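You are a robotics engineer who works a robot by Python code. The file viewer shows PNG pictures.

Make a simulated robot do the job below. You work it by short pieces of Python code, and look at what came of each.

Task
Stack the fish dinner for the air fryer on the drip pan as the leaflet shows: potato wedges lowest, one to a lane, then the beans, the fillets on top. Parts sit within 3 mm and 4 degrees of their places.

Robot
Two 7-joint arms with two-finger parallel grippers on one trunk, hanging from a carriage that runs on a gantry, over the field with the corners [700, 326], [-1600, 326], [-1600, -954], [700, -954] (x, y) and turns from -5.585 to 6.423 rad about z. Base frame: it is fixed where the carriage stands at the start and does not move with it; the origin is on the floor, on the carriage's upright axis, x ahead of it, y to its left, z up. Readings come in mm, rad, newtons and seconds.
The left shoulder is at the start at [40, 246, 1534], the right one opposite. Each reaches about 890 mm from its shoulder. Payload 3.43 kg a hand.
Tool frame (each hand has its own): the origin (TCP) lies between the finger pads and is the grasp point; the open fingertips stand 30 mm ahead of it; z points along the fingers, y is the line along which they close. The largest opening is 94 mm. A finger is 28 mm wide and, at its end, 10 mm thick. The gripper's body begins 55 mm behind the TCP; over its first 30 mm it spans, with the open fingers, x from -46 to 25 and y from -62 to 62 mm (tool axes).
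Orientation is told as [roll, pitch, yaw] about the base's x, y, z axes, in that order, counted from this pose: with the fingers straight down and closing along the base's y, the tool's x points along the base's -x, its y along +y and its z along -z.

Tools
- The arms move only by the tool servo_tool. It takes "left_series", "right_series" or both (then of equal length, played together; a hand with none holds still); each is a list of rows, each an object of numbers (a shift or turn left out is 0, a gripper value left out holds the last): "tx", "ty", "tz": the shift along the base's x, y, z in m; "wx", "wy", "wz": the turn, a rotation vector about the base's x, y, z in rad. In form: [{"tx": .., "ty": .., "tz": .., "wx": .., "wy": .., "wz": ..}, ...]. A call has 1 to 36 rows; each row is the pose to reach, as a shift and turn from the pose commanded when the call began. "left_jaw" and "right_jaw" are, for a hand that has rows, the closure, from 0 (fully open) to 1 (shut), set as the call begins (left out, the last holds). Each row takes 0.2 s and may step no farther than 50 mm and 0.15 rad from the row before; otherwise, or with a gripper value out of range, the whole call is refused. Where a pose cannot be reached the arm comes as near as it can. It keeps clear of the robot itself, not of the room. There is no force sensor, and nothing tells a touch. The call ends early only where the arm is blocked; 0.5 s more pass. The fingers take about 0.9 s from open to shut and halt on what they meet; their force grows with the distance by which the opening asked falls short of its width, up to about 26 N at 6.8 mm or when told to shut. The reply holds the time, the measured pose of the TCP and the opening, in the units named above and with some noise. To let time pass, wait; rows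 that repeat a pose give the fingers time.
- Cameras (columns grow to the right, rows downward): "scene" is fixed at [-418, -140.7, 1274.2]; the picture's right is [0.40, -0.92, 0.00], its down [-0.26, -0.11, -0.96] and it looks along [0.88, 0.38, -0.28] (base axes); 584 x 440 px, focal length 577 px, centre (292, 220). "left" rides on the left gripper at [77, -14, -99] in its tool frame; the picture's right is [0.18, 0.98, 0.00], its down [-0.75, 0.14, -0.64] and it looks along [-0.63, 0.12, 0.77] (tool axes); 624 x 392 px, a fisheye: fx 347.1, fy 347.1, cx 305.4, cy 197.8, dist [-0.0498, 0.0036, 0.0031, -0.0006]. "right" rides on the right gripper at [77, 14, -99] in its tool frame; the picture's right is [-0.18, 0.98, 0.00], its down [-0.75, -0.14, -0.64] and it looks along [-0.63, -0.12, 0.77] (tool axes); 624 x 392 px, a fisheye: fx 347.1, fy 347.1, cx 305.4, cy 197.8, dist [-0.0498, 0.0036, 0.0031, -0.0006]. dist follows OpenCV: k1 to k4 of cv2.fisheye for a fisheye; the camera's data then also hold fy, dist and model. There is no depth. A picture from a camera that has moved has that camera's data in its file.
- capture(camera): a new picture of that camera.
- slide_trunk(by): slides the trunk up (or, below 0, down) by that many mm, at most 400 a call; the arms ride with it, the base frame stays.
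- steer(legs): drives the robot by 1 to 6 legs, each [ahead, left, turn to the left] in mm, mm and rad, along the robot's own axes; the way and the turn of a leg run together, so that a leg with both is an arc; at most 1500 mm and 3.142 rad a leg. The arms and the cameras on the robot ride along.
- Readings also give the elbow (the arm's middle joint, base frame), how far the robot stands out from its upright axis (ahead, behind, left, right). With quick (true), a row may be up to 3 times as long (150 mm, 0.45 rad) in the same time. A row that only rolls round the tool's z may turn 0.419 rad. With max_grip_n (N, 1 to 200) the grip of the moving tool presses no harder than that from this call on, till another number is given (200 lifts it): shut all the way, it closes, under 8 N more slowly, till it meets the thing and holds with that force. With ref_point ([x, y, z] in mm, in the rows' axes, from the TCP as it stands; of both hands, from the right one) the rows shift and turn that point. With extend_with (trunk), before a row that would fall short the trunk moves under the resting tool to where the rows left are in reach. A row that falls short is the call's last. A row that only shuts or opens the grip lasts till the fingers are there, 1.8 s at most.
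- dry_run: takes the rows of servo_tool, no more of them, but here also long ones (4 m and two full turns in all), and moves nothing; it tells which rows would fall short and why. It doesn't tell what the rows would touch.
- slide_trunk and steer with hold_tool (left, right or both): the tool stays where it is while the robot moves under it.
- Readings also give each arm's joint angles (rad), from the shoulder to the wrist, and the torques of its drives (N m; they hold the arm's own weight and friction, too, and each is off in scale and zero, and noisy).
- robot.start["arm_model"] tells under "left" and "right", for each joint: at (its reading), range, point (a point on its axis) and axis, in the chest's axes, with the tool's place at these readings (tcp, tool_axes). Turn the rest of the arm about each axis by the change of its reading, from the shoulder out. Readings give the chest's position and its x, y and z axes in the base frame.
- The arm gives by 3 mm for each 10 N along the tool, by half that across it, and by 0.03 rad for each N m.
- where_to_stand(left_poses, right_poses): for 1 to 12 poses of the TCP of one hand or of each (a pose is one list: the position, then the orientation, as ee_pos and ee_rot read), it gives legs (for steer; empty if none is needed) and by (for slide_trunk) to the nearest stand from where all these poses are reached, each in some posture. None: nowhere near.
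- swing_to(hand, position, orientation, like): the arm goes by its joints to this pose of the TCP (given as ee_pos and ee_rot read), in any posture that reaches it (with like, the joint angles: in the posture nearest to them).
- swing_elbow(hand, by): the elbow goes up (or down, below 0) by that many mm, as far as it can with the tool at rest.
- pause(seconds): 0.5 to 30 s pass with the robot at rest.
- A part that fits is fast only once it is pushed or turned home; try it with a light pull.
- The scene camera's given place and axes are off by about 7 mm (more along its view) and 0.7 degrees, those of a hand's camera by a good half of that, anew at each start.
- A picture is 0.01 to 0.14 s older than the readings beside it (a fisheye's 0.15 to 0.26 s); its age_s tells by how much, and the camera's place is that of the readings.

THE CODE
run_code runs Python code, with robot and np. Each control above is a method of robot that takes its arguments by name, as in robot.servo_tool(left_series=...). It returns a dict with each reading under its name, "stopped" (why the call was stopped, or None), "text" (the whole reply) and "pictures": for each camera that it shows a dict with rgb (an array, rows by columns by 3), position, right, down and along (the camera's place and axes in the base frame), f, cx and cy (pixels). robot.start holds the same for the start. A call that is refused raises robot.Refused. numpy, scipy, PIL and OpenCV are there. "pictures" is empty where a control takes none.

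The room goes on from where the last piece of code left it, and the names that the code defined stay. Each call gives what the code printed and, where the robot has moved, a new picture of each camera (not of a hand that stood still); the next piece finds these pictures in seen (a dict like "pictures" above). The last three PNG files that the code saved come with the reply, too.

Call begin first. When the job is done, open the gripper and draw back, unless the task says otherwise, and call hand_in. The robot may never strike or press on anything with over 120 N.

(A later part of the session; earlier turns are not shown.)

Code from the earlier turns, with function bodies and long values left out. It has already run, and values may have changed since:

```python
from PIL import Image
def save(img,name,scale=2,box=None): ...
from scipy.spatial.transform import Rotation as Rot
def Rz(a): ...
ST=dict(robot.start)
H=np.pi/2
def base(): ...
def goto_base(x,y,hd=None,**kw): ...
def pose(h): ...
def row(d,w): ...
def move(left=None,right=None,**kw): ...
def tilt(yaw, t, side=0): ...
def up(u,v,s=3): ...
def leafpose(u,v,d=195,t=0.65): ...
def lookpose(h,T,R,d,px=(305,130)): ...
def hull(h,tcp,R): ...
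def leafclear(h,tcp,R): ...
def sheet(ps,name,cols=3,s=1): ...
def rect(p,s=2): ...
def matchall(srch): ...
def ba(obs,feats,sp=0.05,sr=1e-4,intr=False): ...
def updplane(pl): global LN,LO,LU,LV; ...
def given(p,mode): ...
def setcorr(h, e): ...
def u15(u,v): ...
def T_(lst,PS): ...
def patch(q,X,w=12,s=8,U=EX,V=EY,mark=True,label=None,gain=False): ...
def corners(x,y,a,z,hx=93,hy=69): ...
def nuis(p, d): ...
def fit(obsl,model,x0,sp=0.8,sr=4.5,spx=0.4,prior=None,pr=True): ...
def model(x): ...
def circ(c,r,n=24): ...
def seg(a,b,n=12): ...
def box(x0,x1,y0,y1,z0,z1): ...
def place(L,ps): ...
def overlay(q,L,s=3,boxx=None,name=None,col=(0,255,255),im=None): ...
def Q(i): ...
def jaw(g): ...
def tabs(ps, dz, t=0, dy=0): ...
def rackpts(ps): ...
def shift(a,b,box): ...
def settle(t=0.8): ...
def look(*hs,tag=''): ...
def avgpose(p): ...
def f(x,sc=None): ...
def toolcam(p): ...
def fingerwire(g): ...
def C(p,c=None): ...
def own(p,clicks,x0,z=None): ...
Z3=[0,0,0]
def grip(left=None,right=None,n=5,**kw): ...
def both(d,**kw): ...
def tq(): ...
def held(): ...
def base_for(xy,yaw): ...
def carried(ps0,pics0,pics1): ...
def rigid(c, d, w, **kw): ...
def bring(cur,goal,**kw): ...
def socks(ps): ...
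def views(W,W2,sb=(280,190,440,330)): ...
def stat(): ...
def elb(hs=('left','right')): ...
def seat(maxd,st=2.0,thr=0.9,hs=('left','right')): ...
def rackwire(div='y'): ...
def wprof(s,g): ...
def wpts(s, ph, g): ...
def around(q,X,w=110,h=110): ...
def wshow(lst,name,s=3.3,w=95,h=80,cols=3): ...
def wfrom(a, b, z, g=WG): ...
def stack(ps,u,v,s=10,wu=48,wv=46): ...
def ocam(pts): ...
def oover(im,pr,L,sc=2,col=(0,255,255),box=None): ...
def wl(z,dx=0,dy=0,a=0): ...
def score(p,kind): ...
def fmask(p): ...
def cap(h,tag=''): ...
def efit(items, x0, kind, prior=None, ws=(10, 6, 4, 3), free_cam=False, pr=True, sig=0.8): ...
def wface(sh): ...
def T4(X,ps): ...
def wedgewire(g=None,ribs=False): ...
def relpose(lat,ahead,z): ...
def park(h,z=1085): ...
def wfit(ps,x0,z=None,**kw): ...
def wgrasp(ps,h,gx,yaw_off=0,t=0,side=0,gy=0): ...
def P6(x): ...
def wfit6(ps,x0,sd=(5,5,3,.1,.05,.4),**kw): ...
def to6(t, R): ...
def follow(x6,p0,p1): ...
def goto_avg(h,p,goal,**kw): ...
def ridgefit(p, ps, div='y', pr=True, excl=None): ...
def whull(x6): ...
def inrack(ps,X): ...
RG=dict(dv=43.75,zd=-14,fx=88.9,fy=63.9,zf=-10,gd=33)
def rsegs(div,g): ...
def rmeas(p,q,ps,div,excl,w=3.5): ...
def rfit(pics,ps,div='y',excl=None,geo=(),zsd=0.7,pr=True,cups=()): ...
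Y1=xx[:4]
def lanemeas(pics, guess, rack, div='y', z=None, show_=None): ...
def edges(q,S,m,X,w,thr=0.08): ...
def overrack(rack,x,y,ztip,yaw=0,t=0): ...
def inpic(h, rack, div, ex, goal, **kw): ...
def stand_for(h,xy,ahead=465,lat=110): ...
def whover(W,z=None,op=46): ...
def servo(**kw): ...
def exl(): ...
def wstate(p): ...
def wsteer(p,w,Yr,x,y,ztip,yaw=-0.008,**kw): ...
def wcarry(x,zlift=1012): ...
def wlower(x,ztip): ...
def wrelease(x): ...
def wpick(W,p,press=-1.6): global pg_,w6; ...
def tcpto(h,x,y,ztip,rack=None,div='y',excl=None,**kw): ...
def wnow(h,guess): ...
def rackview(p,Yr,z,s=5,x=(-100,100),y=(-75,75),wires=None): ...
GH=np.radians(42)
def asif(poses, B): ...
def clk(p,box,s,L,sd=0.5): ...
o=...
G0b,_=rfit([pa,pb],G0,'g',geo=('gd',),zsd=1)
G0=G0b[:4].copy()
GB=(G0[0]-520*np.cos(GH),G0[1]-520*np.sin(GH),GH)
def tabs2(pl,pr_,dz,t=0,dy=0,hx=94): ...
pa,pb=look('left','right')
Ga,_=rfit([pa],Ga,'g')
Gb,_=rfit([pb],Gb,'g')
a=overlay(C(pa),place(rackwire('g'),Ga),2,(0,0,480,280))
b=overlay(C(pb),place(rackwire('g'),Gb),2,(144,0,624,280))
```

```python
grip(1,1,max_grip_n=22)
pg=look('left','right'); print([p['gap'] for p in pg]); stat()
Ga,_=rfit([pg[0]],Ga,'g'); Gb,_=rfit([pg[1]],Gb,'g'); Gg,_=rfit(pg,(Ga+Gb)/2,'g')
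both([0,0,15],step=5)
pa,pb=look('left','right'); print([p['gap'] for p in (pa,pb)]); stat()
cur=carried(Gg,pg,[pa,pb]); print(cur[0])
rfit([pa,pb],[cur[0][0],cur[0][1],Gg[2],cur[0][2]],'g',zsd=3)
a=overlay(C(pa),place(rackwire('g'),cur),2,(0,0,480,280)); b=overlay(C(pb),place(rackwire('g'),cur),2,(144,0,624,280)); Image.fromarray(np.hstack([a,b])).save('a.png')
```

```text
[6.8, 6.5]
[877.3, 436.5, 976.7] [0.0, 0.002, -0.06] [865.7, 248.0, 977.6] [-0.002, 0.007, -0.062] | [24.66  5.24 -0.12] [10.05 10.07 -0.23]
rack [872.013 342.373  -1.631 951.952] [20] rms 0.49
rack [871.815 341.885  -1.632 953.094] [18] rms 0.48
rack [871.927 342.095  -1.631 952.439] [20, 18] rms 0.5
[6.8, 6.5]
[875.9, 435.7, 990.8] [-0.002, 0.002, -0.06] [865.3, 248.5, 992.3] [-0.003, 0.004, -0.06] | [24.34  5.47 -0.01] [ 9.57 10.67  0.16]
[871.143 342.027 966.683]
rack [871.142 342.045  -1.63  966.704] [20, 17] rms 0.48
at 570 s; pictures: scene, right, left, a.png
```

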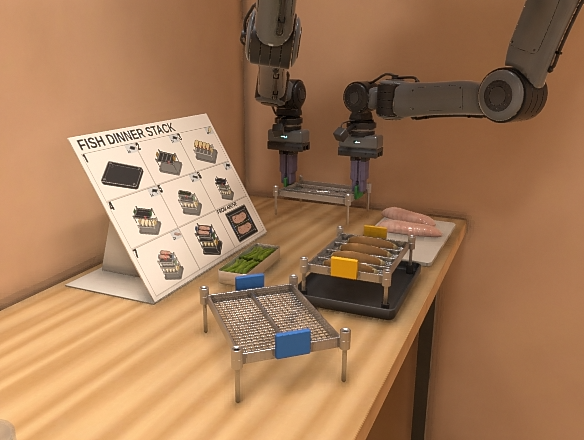

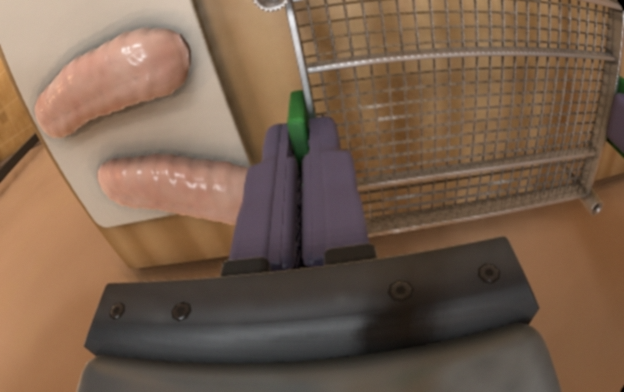

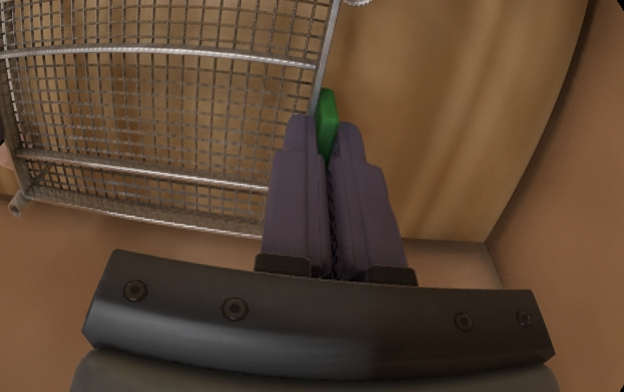

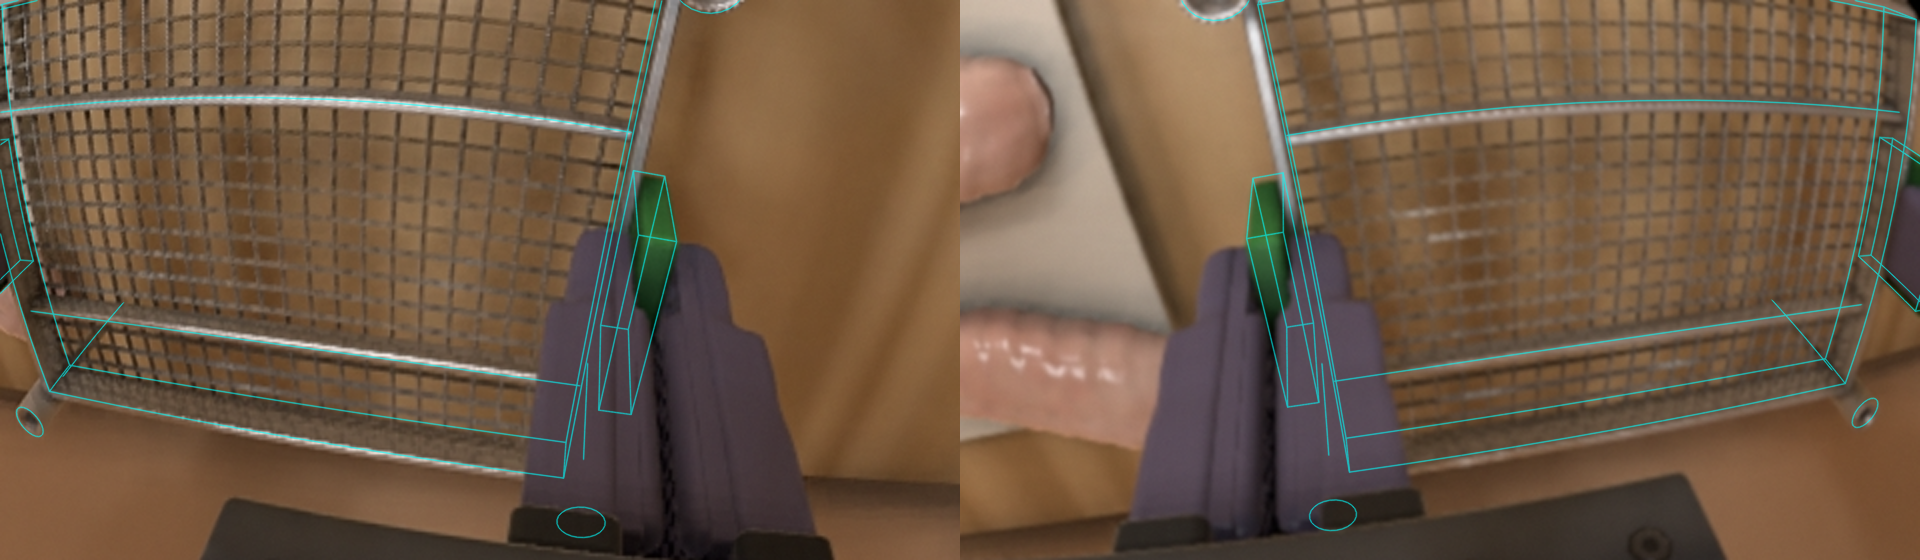

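```python
def rigid2(c,d,w,step=15,wstep=0.035,dry=False,**kw):
    c=np.array(c,float); d=np.array(d,float); w=np.array(w,float); n=int(min(36,max(1,np.ceil(max(np.linalg.norm(d)/step,np.linalg.norm(w)/wstep))))); ser={}
    for h in('left','right'):
        p,_=pose(h); ser[h+'_series']=[row(d*i/n+Rot.from_rotvec(w*i/n).apply(p-c)-(p-c),w*i/n) for i in range(1,n+1)]
    return robot.dry_run(**ser) if dry else servo(**ser,**kw)
both([0,0,92],step=12)
bx,by,bh,_=base(); goto_base(bx-90,by-130)
m,a,d=held(); print(m,a,np.linalg.norm(d),base())
da=base()[2]-H-a
print(da,rigid2(m,Z3,[0,0,da],dry=True)['text'][:400])
print(ST['left_finger_gap'],ST['right_finger_gap'])
```

```text
[ 781.75  211.95 1083.6 ] -1.62204701812891 189.3524227465812 (np.float64(392.9), np.float64(-137.8), np.float64(0.7352455648101002), np.float64(1533.9))
0.7864962561441136 every row is in reach
6.8 6.5
at 573 s; pictures: scene, right, left
```

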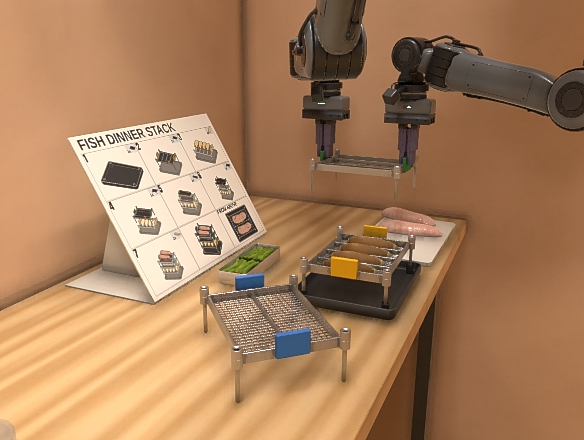

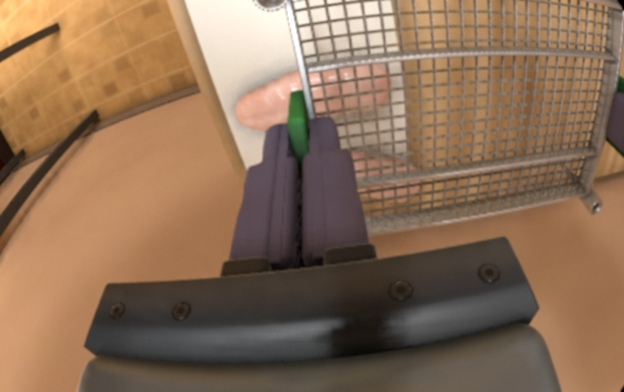

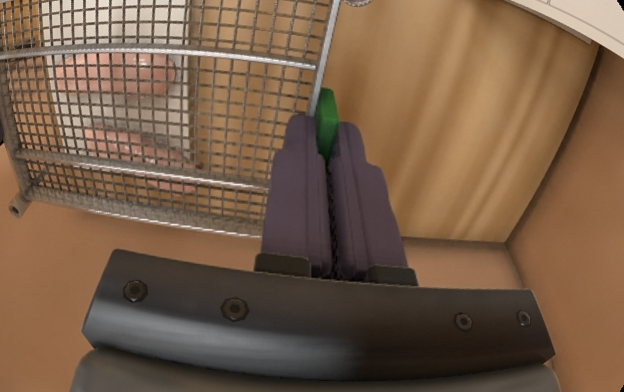

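```python
rigid2(m,Z3,[0,0,da]); m,a,d=held(); print(m,a,np.linalg.norm(d),ST['left_finger_gap'],ST['right_finger_gap'])
B=base_for(Y1[:2],Y1[2]-(Gg[2]+1.6220)); print(B)
goto_base(*B)
pa,pb,ps=look('left','right','scene'); cur=carried(Gg,pg,[pa,pb]); print(cur[0],Rot.from_matrix(cur[1]).as_rotvec(),Y1)
print(ST['left_joint angles'],ST['right_joint angles']); stat()
a=overlay(C(pa),place(rackwire('g'),cur),2,(0,0,480,280)); a=overlay(C(pa),place(rackwire('y'),Y1),2,(0,0,480,280),col=(255,0,0),im=a)
b=overlay(C(pb),place(rackwire('g'),cur),2,(144,0,624,280)); b=overlay(C(pb),place(rackwire('y'),Y1),2,(144,0,624,280),col=(255,0,0),im=b); Image.fromarray(np.hstack([a,b])).save('a.png')
```

```text
[ 780.45  212.25 1083.8 ] -0.8335899093259945 187.89289502266982 6.8 6.5
(np.float64(494.96864929511344), np.float64(-396.3897545329353), np.float64(1.5905610868740754))
[ 480.964  127.39  1058.765] [ 0.003 -0.005  0.02 ] [484.879 126.239   0.012 958.677]
[0.346, -0.159, -0.138, 1.405, -0.452, -1.792, 0.62] [0.353, -0.168, -0.113, 1.398, -0.539, -1.806, 0.7]
[387.0, 123.1, 1082.1] [-0.004, -0.001, 1.591] [576.0, 128.7, 1084.5] [-0.006, 0.005, 1.592] | [18.38  6.01  0.01] [12.91 10.38  0.17]
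at 582 s; pictures: scene, right, left, a.png
```

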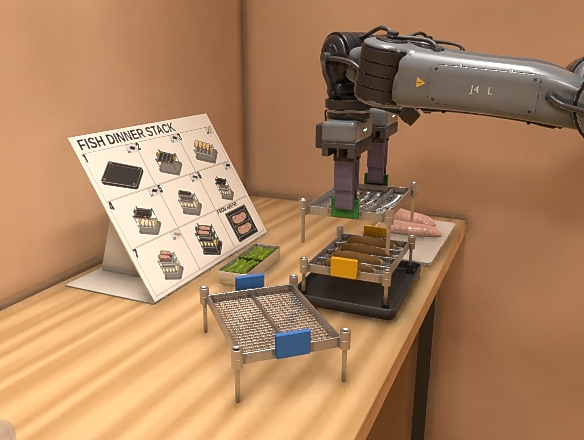

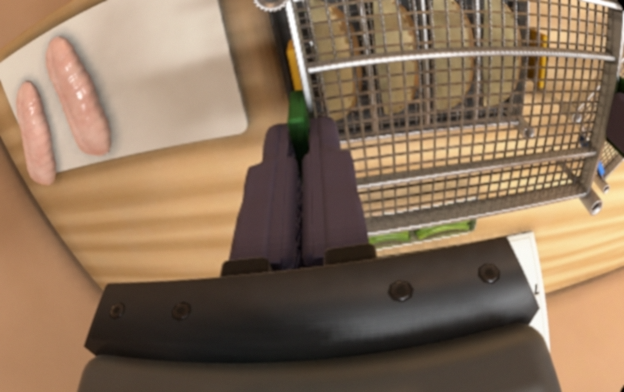

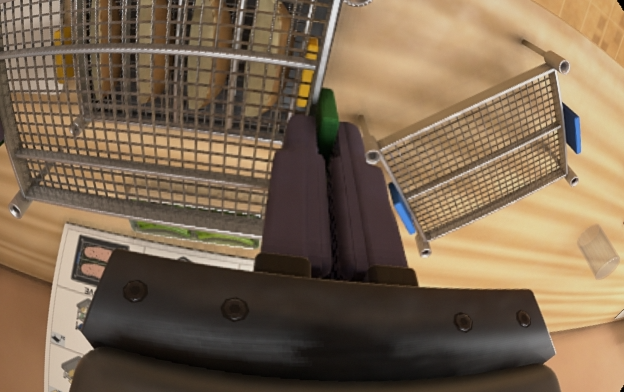

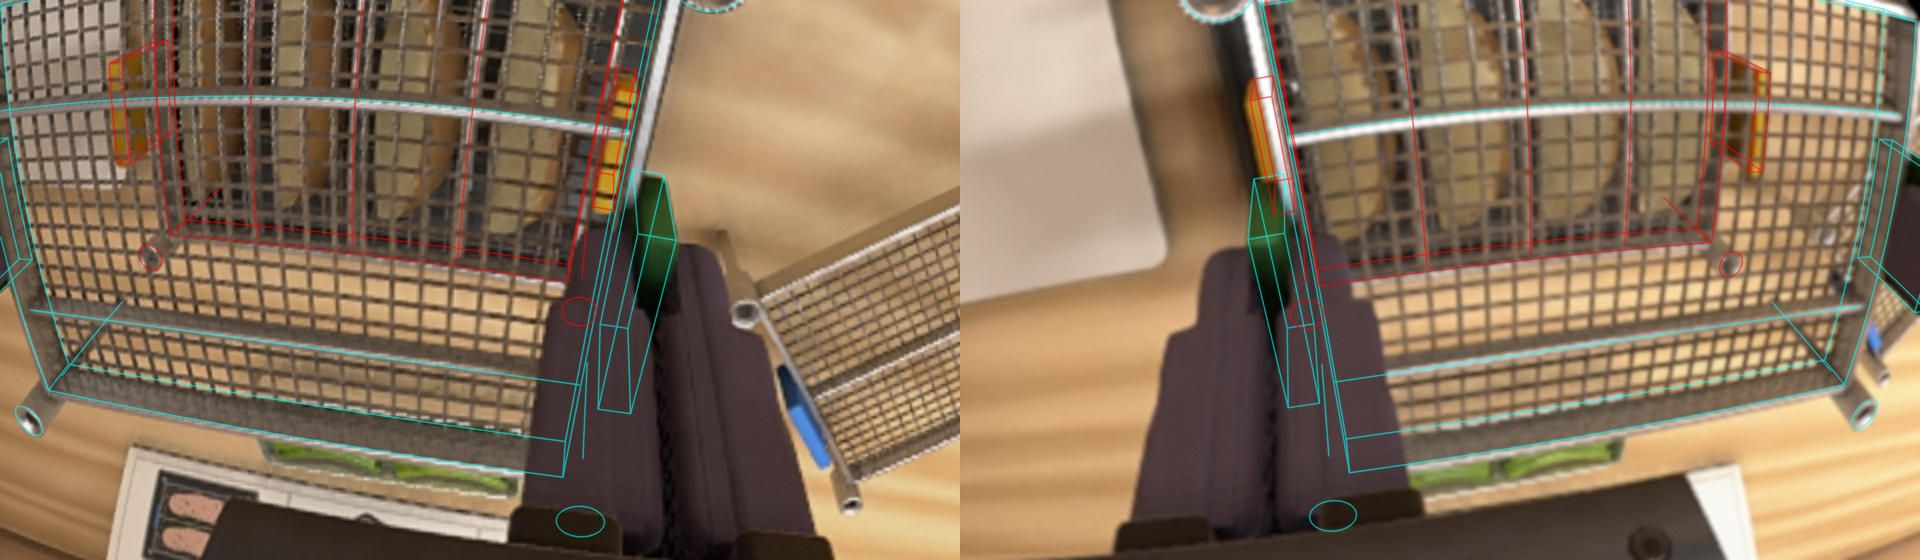

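```python
Y1=np.array([485.8,126.3,0.012,959.0])
for it in range(2):
    bring(cur,[Y1[0],Y1[1],Y1[2],1036],step=8)
    pa,pb,ps=look('left','right','scene'); cur=carried(Gg,pg,[pa,pb]); print(cur[0],Rot.from_matrix(cur[1]).as_rotvec())
def views2(W,W2,sb):
    a=overlay(C(pa),W,6,(0,90,140,230)); a=overlay(C(pa),W2,6,(0,90,140,230),col=(255,0,0),im=a)
    b=overlay(C(pb),W,6,(484,90,624,230)); b=overlay(C(pb),W2,6,(484,90,624,230),col=(255,0,0),im=b)
    Image.fromarray(np.hstack([a,b])).save('a.png')
    c=overlay(C(ps),W,9,sb); overlay(C(ps),W2,9,sb,col=(255,0,0),im=c,name='b.png')
    save(ps,'c.png',9,sb)
views2(place(rackwire('g'),cur),socks(Y1),(290,180,430,290)); stat()
```

```text
bring [  4.836  -1.09  -22.765] [-2.686  4.726 -8.172]
[ 485.468  126.601 1036.376] [ 0.001 -0.002  0.013]
bring [ 0.332 -0.301 -0.376] [-0.709  2.127 -0.937]
[ 485.526  126.421 1036.173] [ 0.001 -0.001  0.012]
[392.4, 124.4, 1060.3] [-0.001, 0.001, 1.585] [580.2, 126.9, 1061.7] [-0.002, 0.006, 1.583] | [19.13  6.28  0.  ] [12.94 10.12  0.09]
at 585 s; pictures: scene, right, left, a.png, b.png, c.png
```

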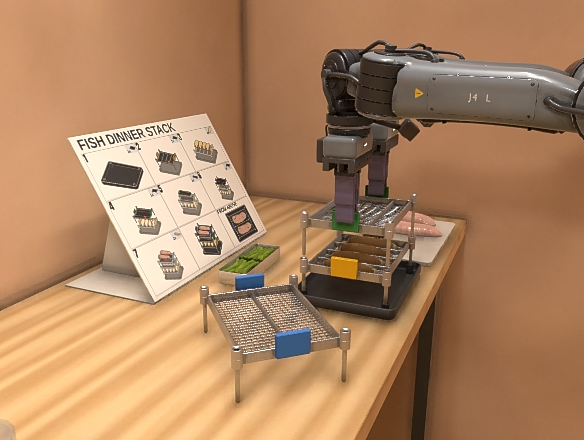

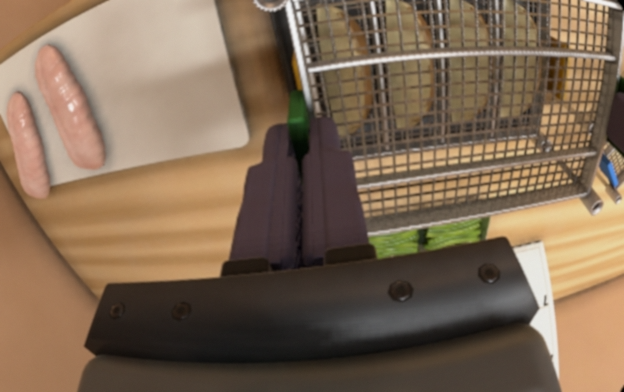

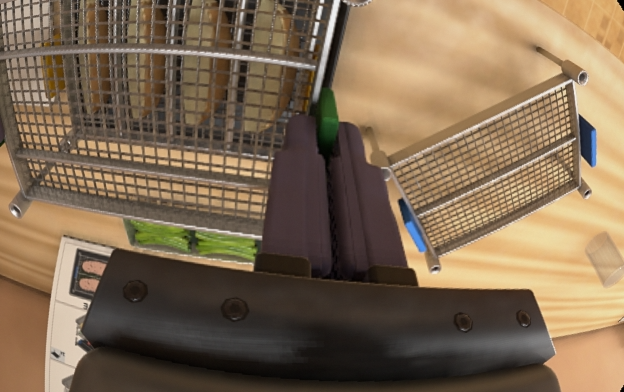

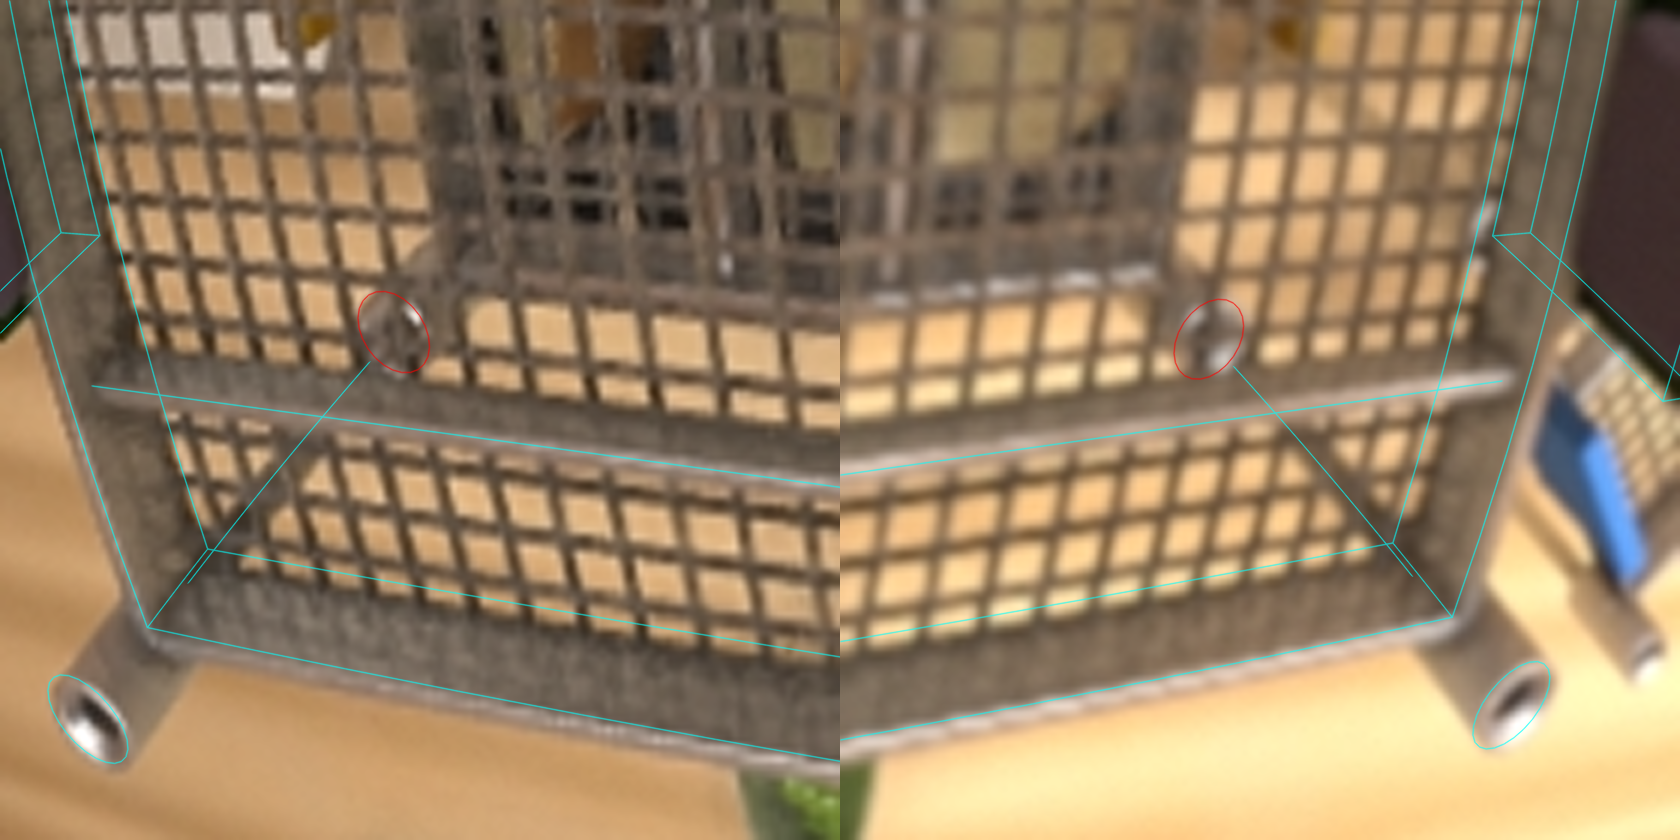

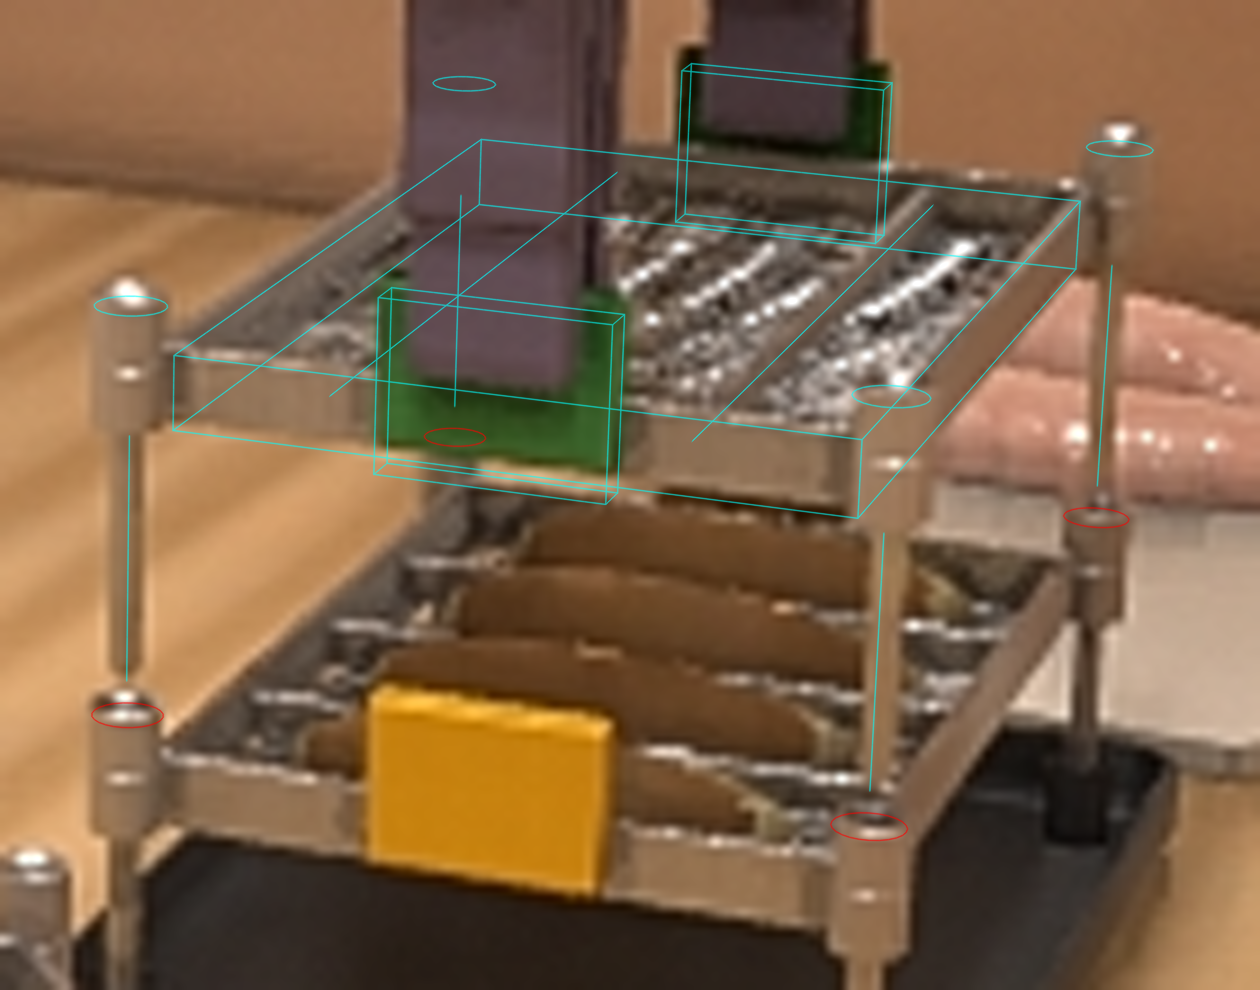

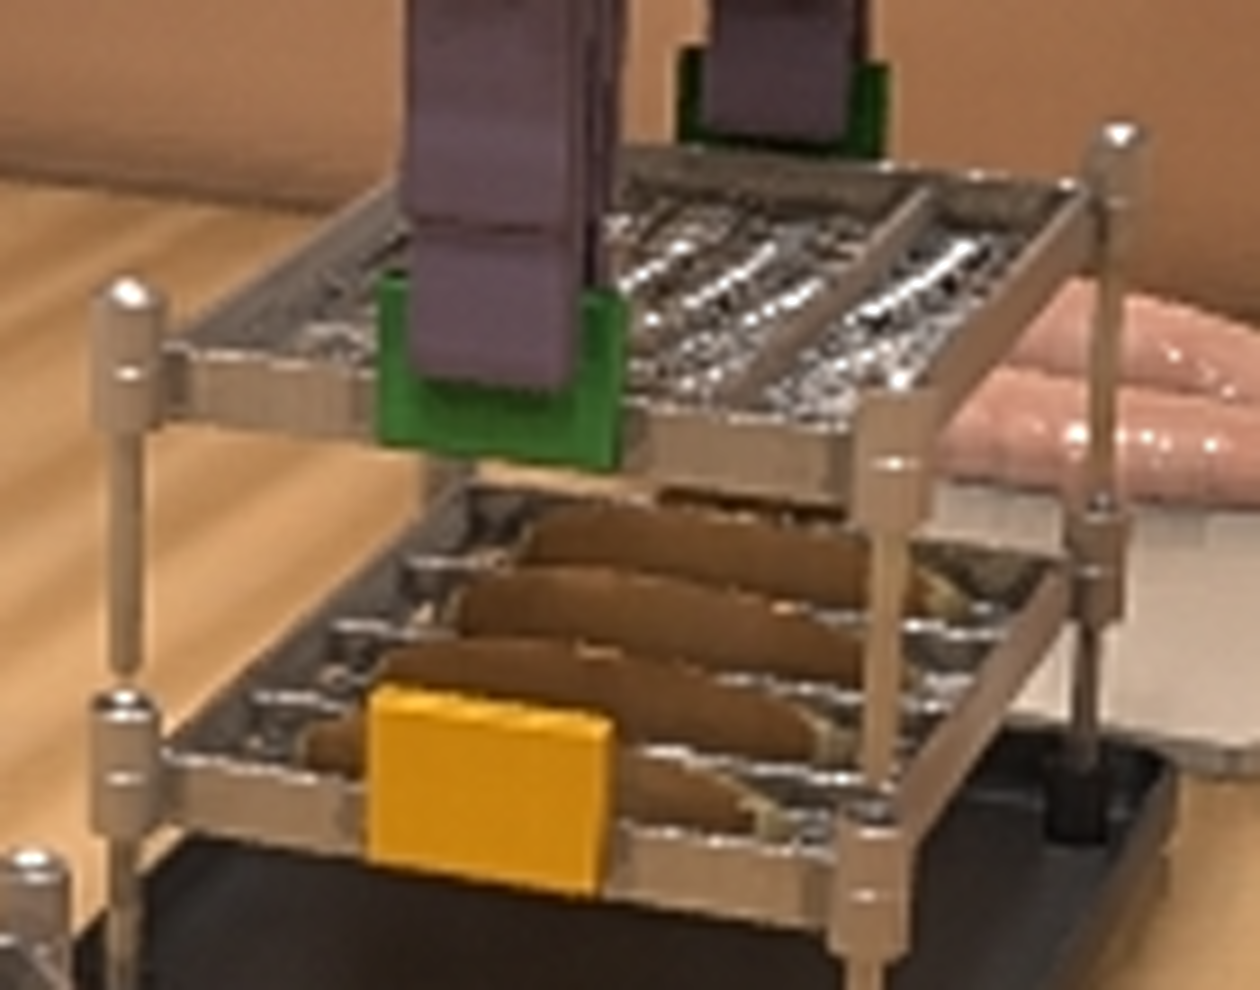

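```python
hit=seat(14)
pa,pb,ps=look('left','right','scene'); cur=carried(Gg,pg,[pa,pb]); print(hit,cur[0],Rot.from_matrix(cur[1]).as_rotvec())
views2(place(rackwire('g'),cur),socks(Y1),(290,180,430,290)); stat()
```

```text
2.0 [1057.4, 1059.1] [ 0.2  -0.09]
4.0 [1056.9, 1056.4] [-0.55  0.05]
6.0 [1054.6, 1054.7] [-0.67 -0.19]
8.0 [1052.6, 1052.5] [0.14 0.12]
10.0 [1051.6, 1052.0] [-0.62 -0.13]
12.0 [1048.4, 1048.9] [0.01 0.19]
14.0 [1047.1, 1046.9] [-0.42 -0.16]
False [ 485.86   127.253 1021.733] [-0.004  0.005  0.01 ]
[391.6, 124.9, 1046.7] [0.007, 0.007, 1.579] [581.1, 128.0, 1046.4] [0.0, 0.009, 1.578] | [19.83  6.14  0.12] [12.65 10.1  -0.31]
at 591 s; pictures: scene, right, left, a.png, b.png, c.png
```

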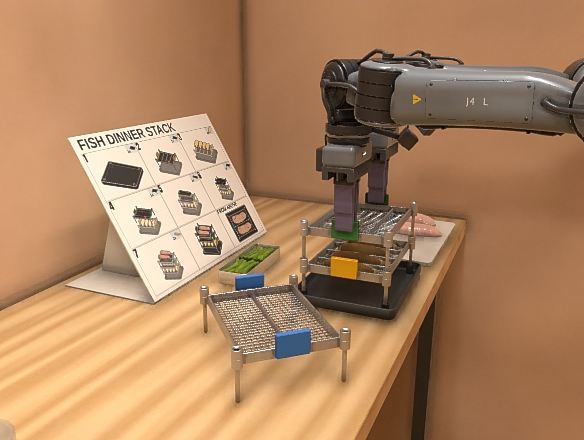

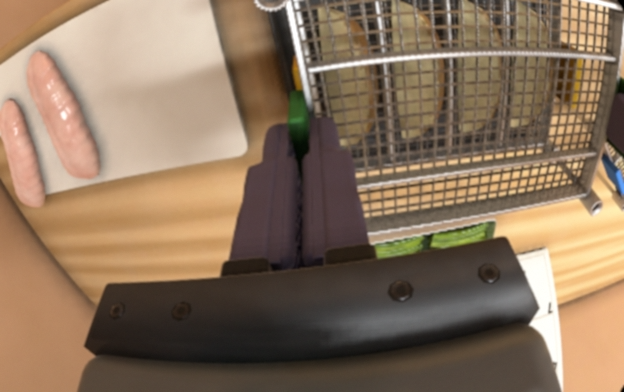

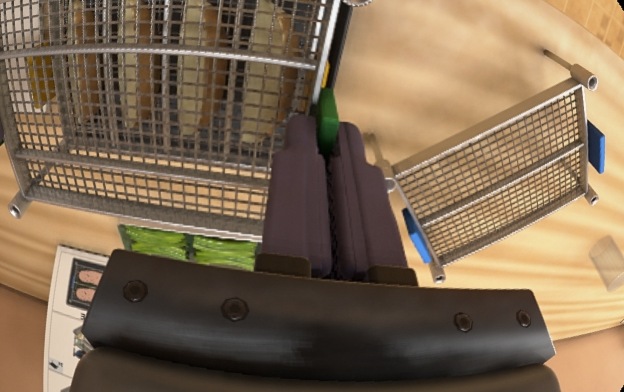

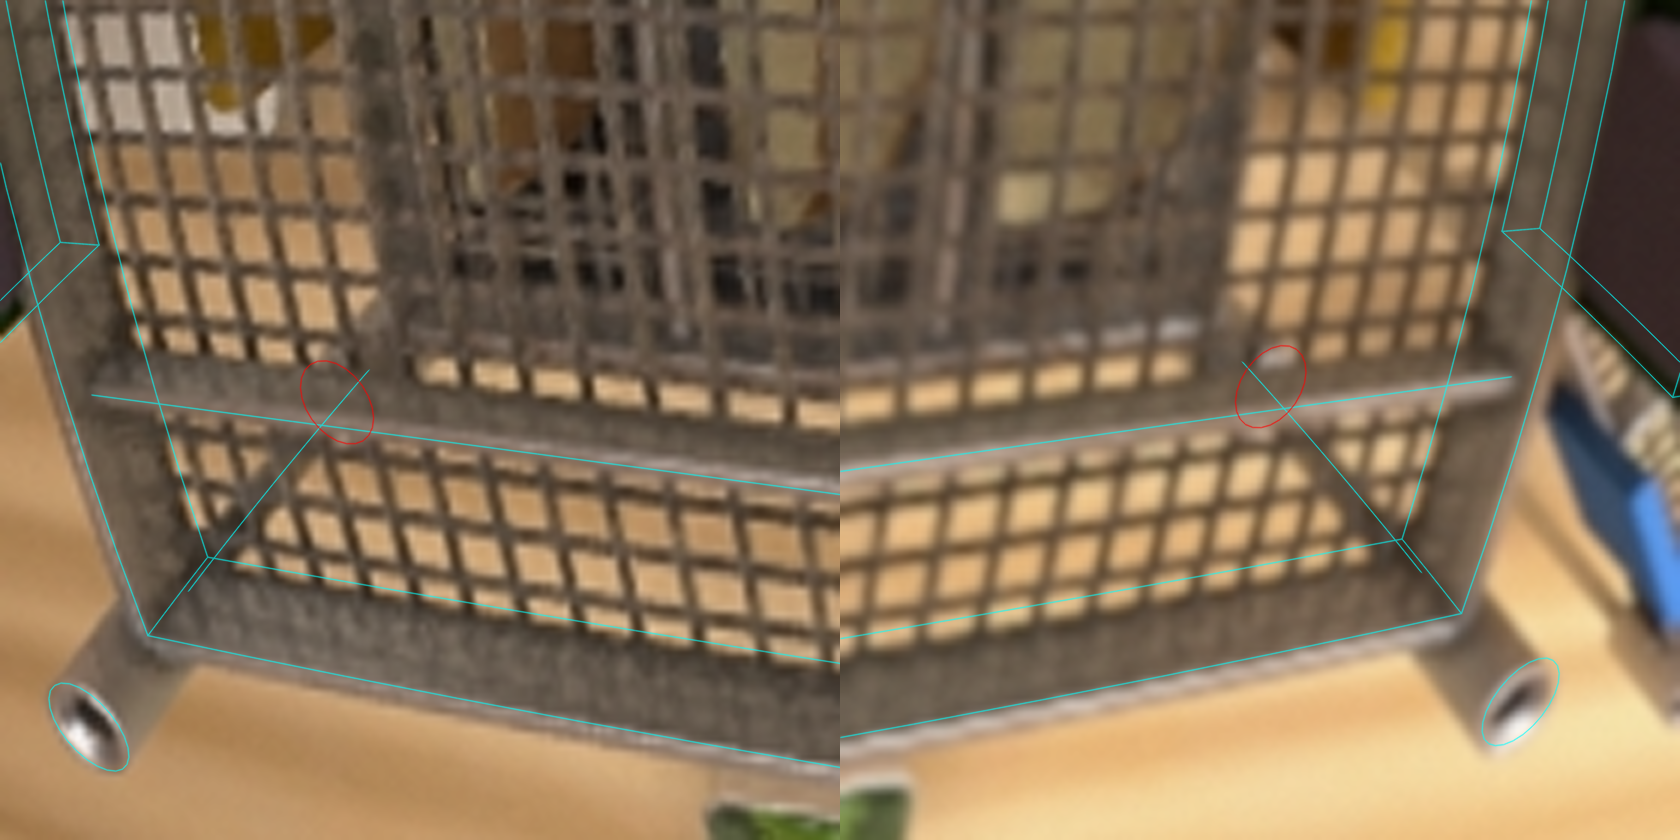

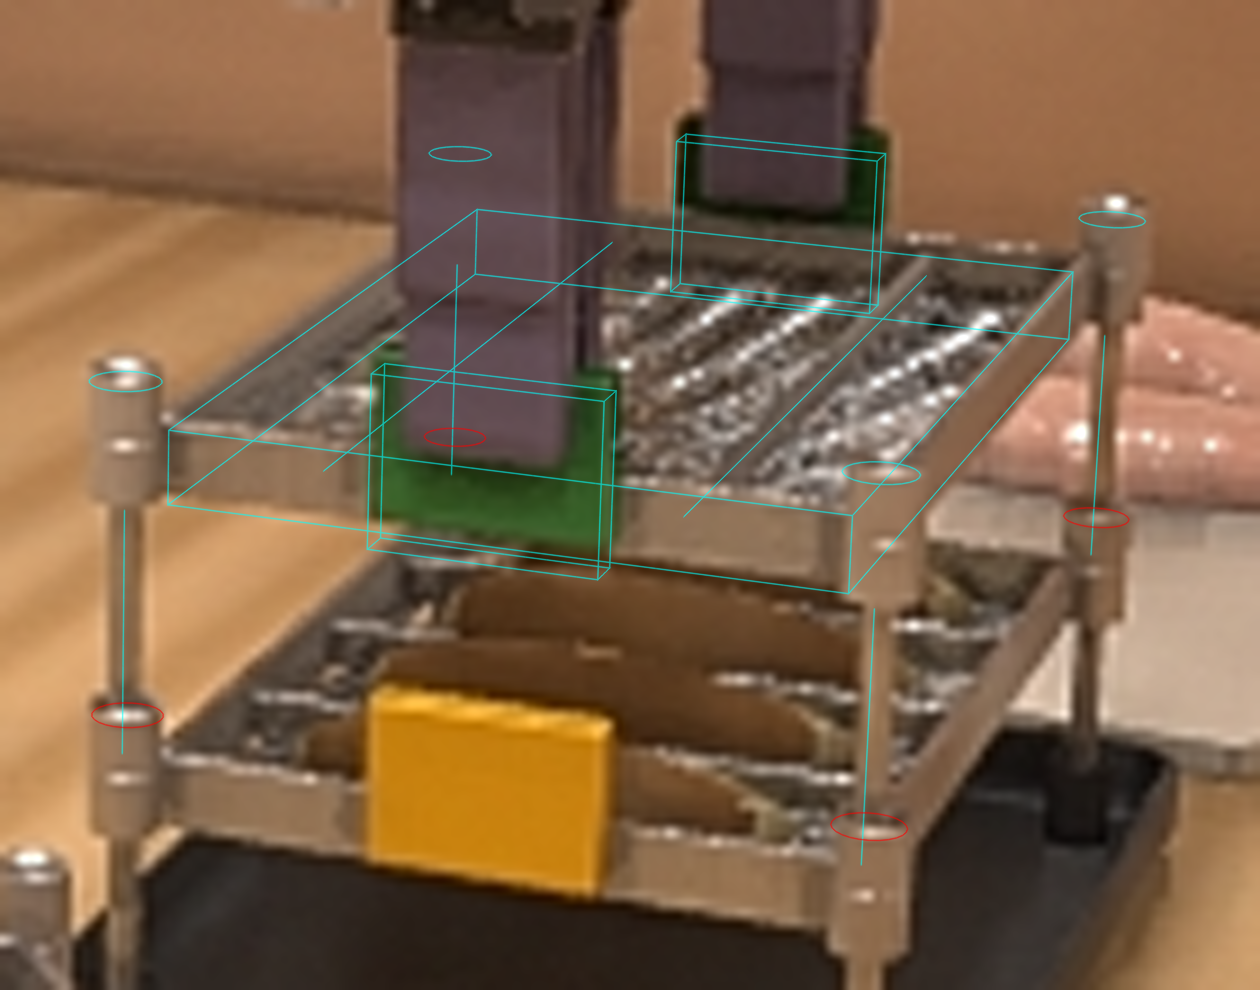

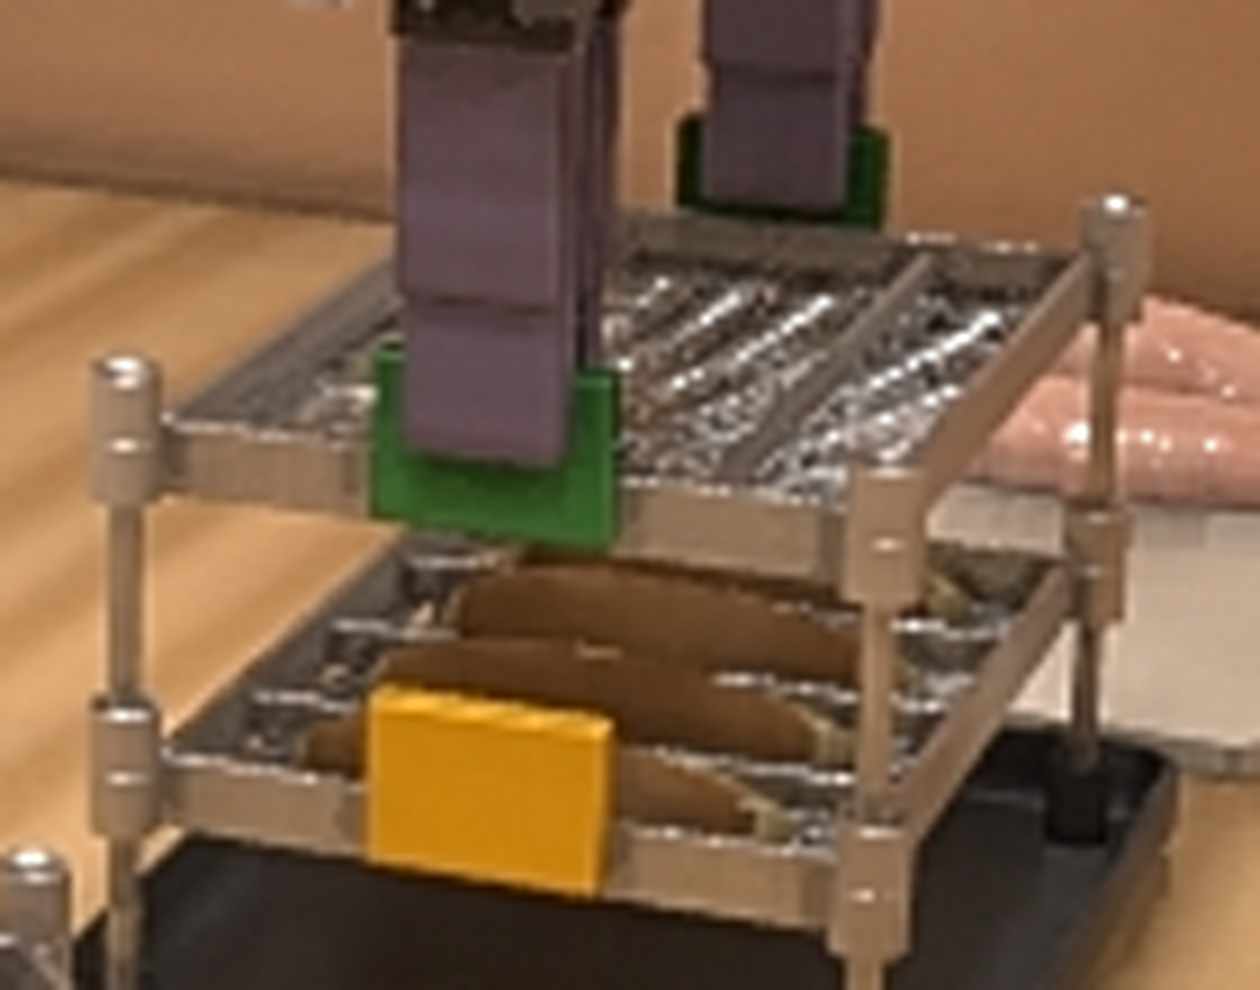

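```python
hit=seat(14)
pa,pb,ps=look('left','right','scene'); cur=carried(Gg,pg,[pa,pb]); print(hit,cur[0],Rot.from_matrix(cur[1]).as_rotvec())
save(ps,'c.png',9,(290,180,430,290)); stat()
```

```text
2.0 [1044.8, 1045.1] [-0.47 -0.73]
4.0 [1042.9, 1043.0] [-0.08  0.38]
6.0 [1042.7, 1042.8] [-1.41 -1.2 ]
True [ 485.405  127.246 1017.62 ] [0.002 0.001 0.011]
[392.2, 124.6, 1042.7] [0.005, 0.001, 1.583] [579.8, 127.0, 1042.8] [-0.002, 0.005, 1.583] | [16.28  4.71  0.14] [11.48  8.4   0.64]
at 593 s; pictures: scene, right, left, c.png
```

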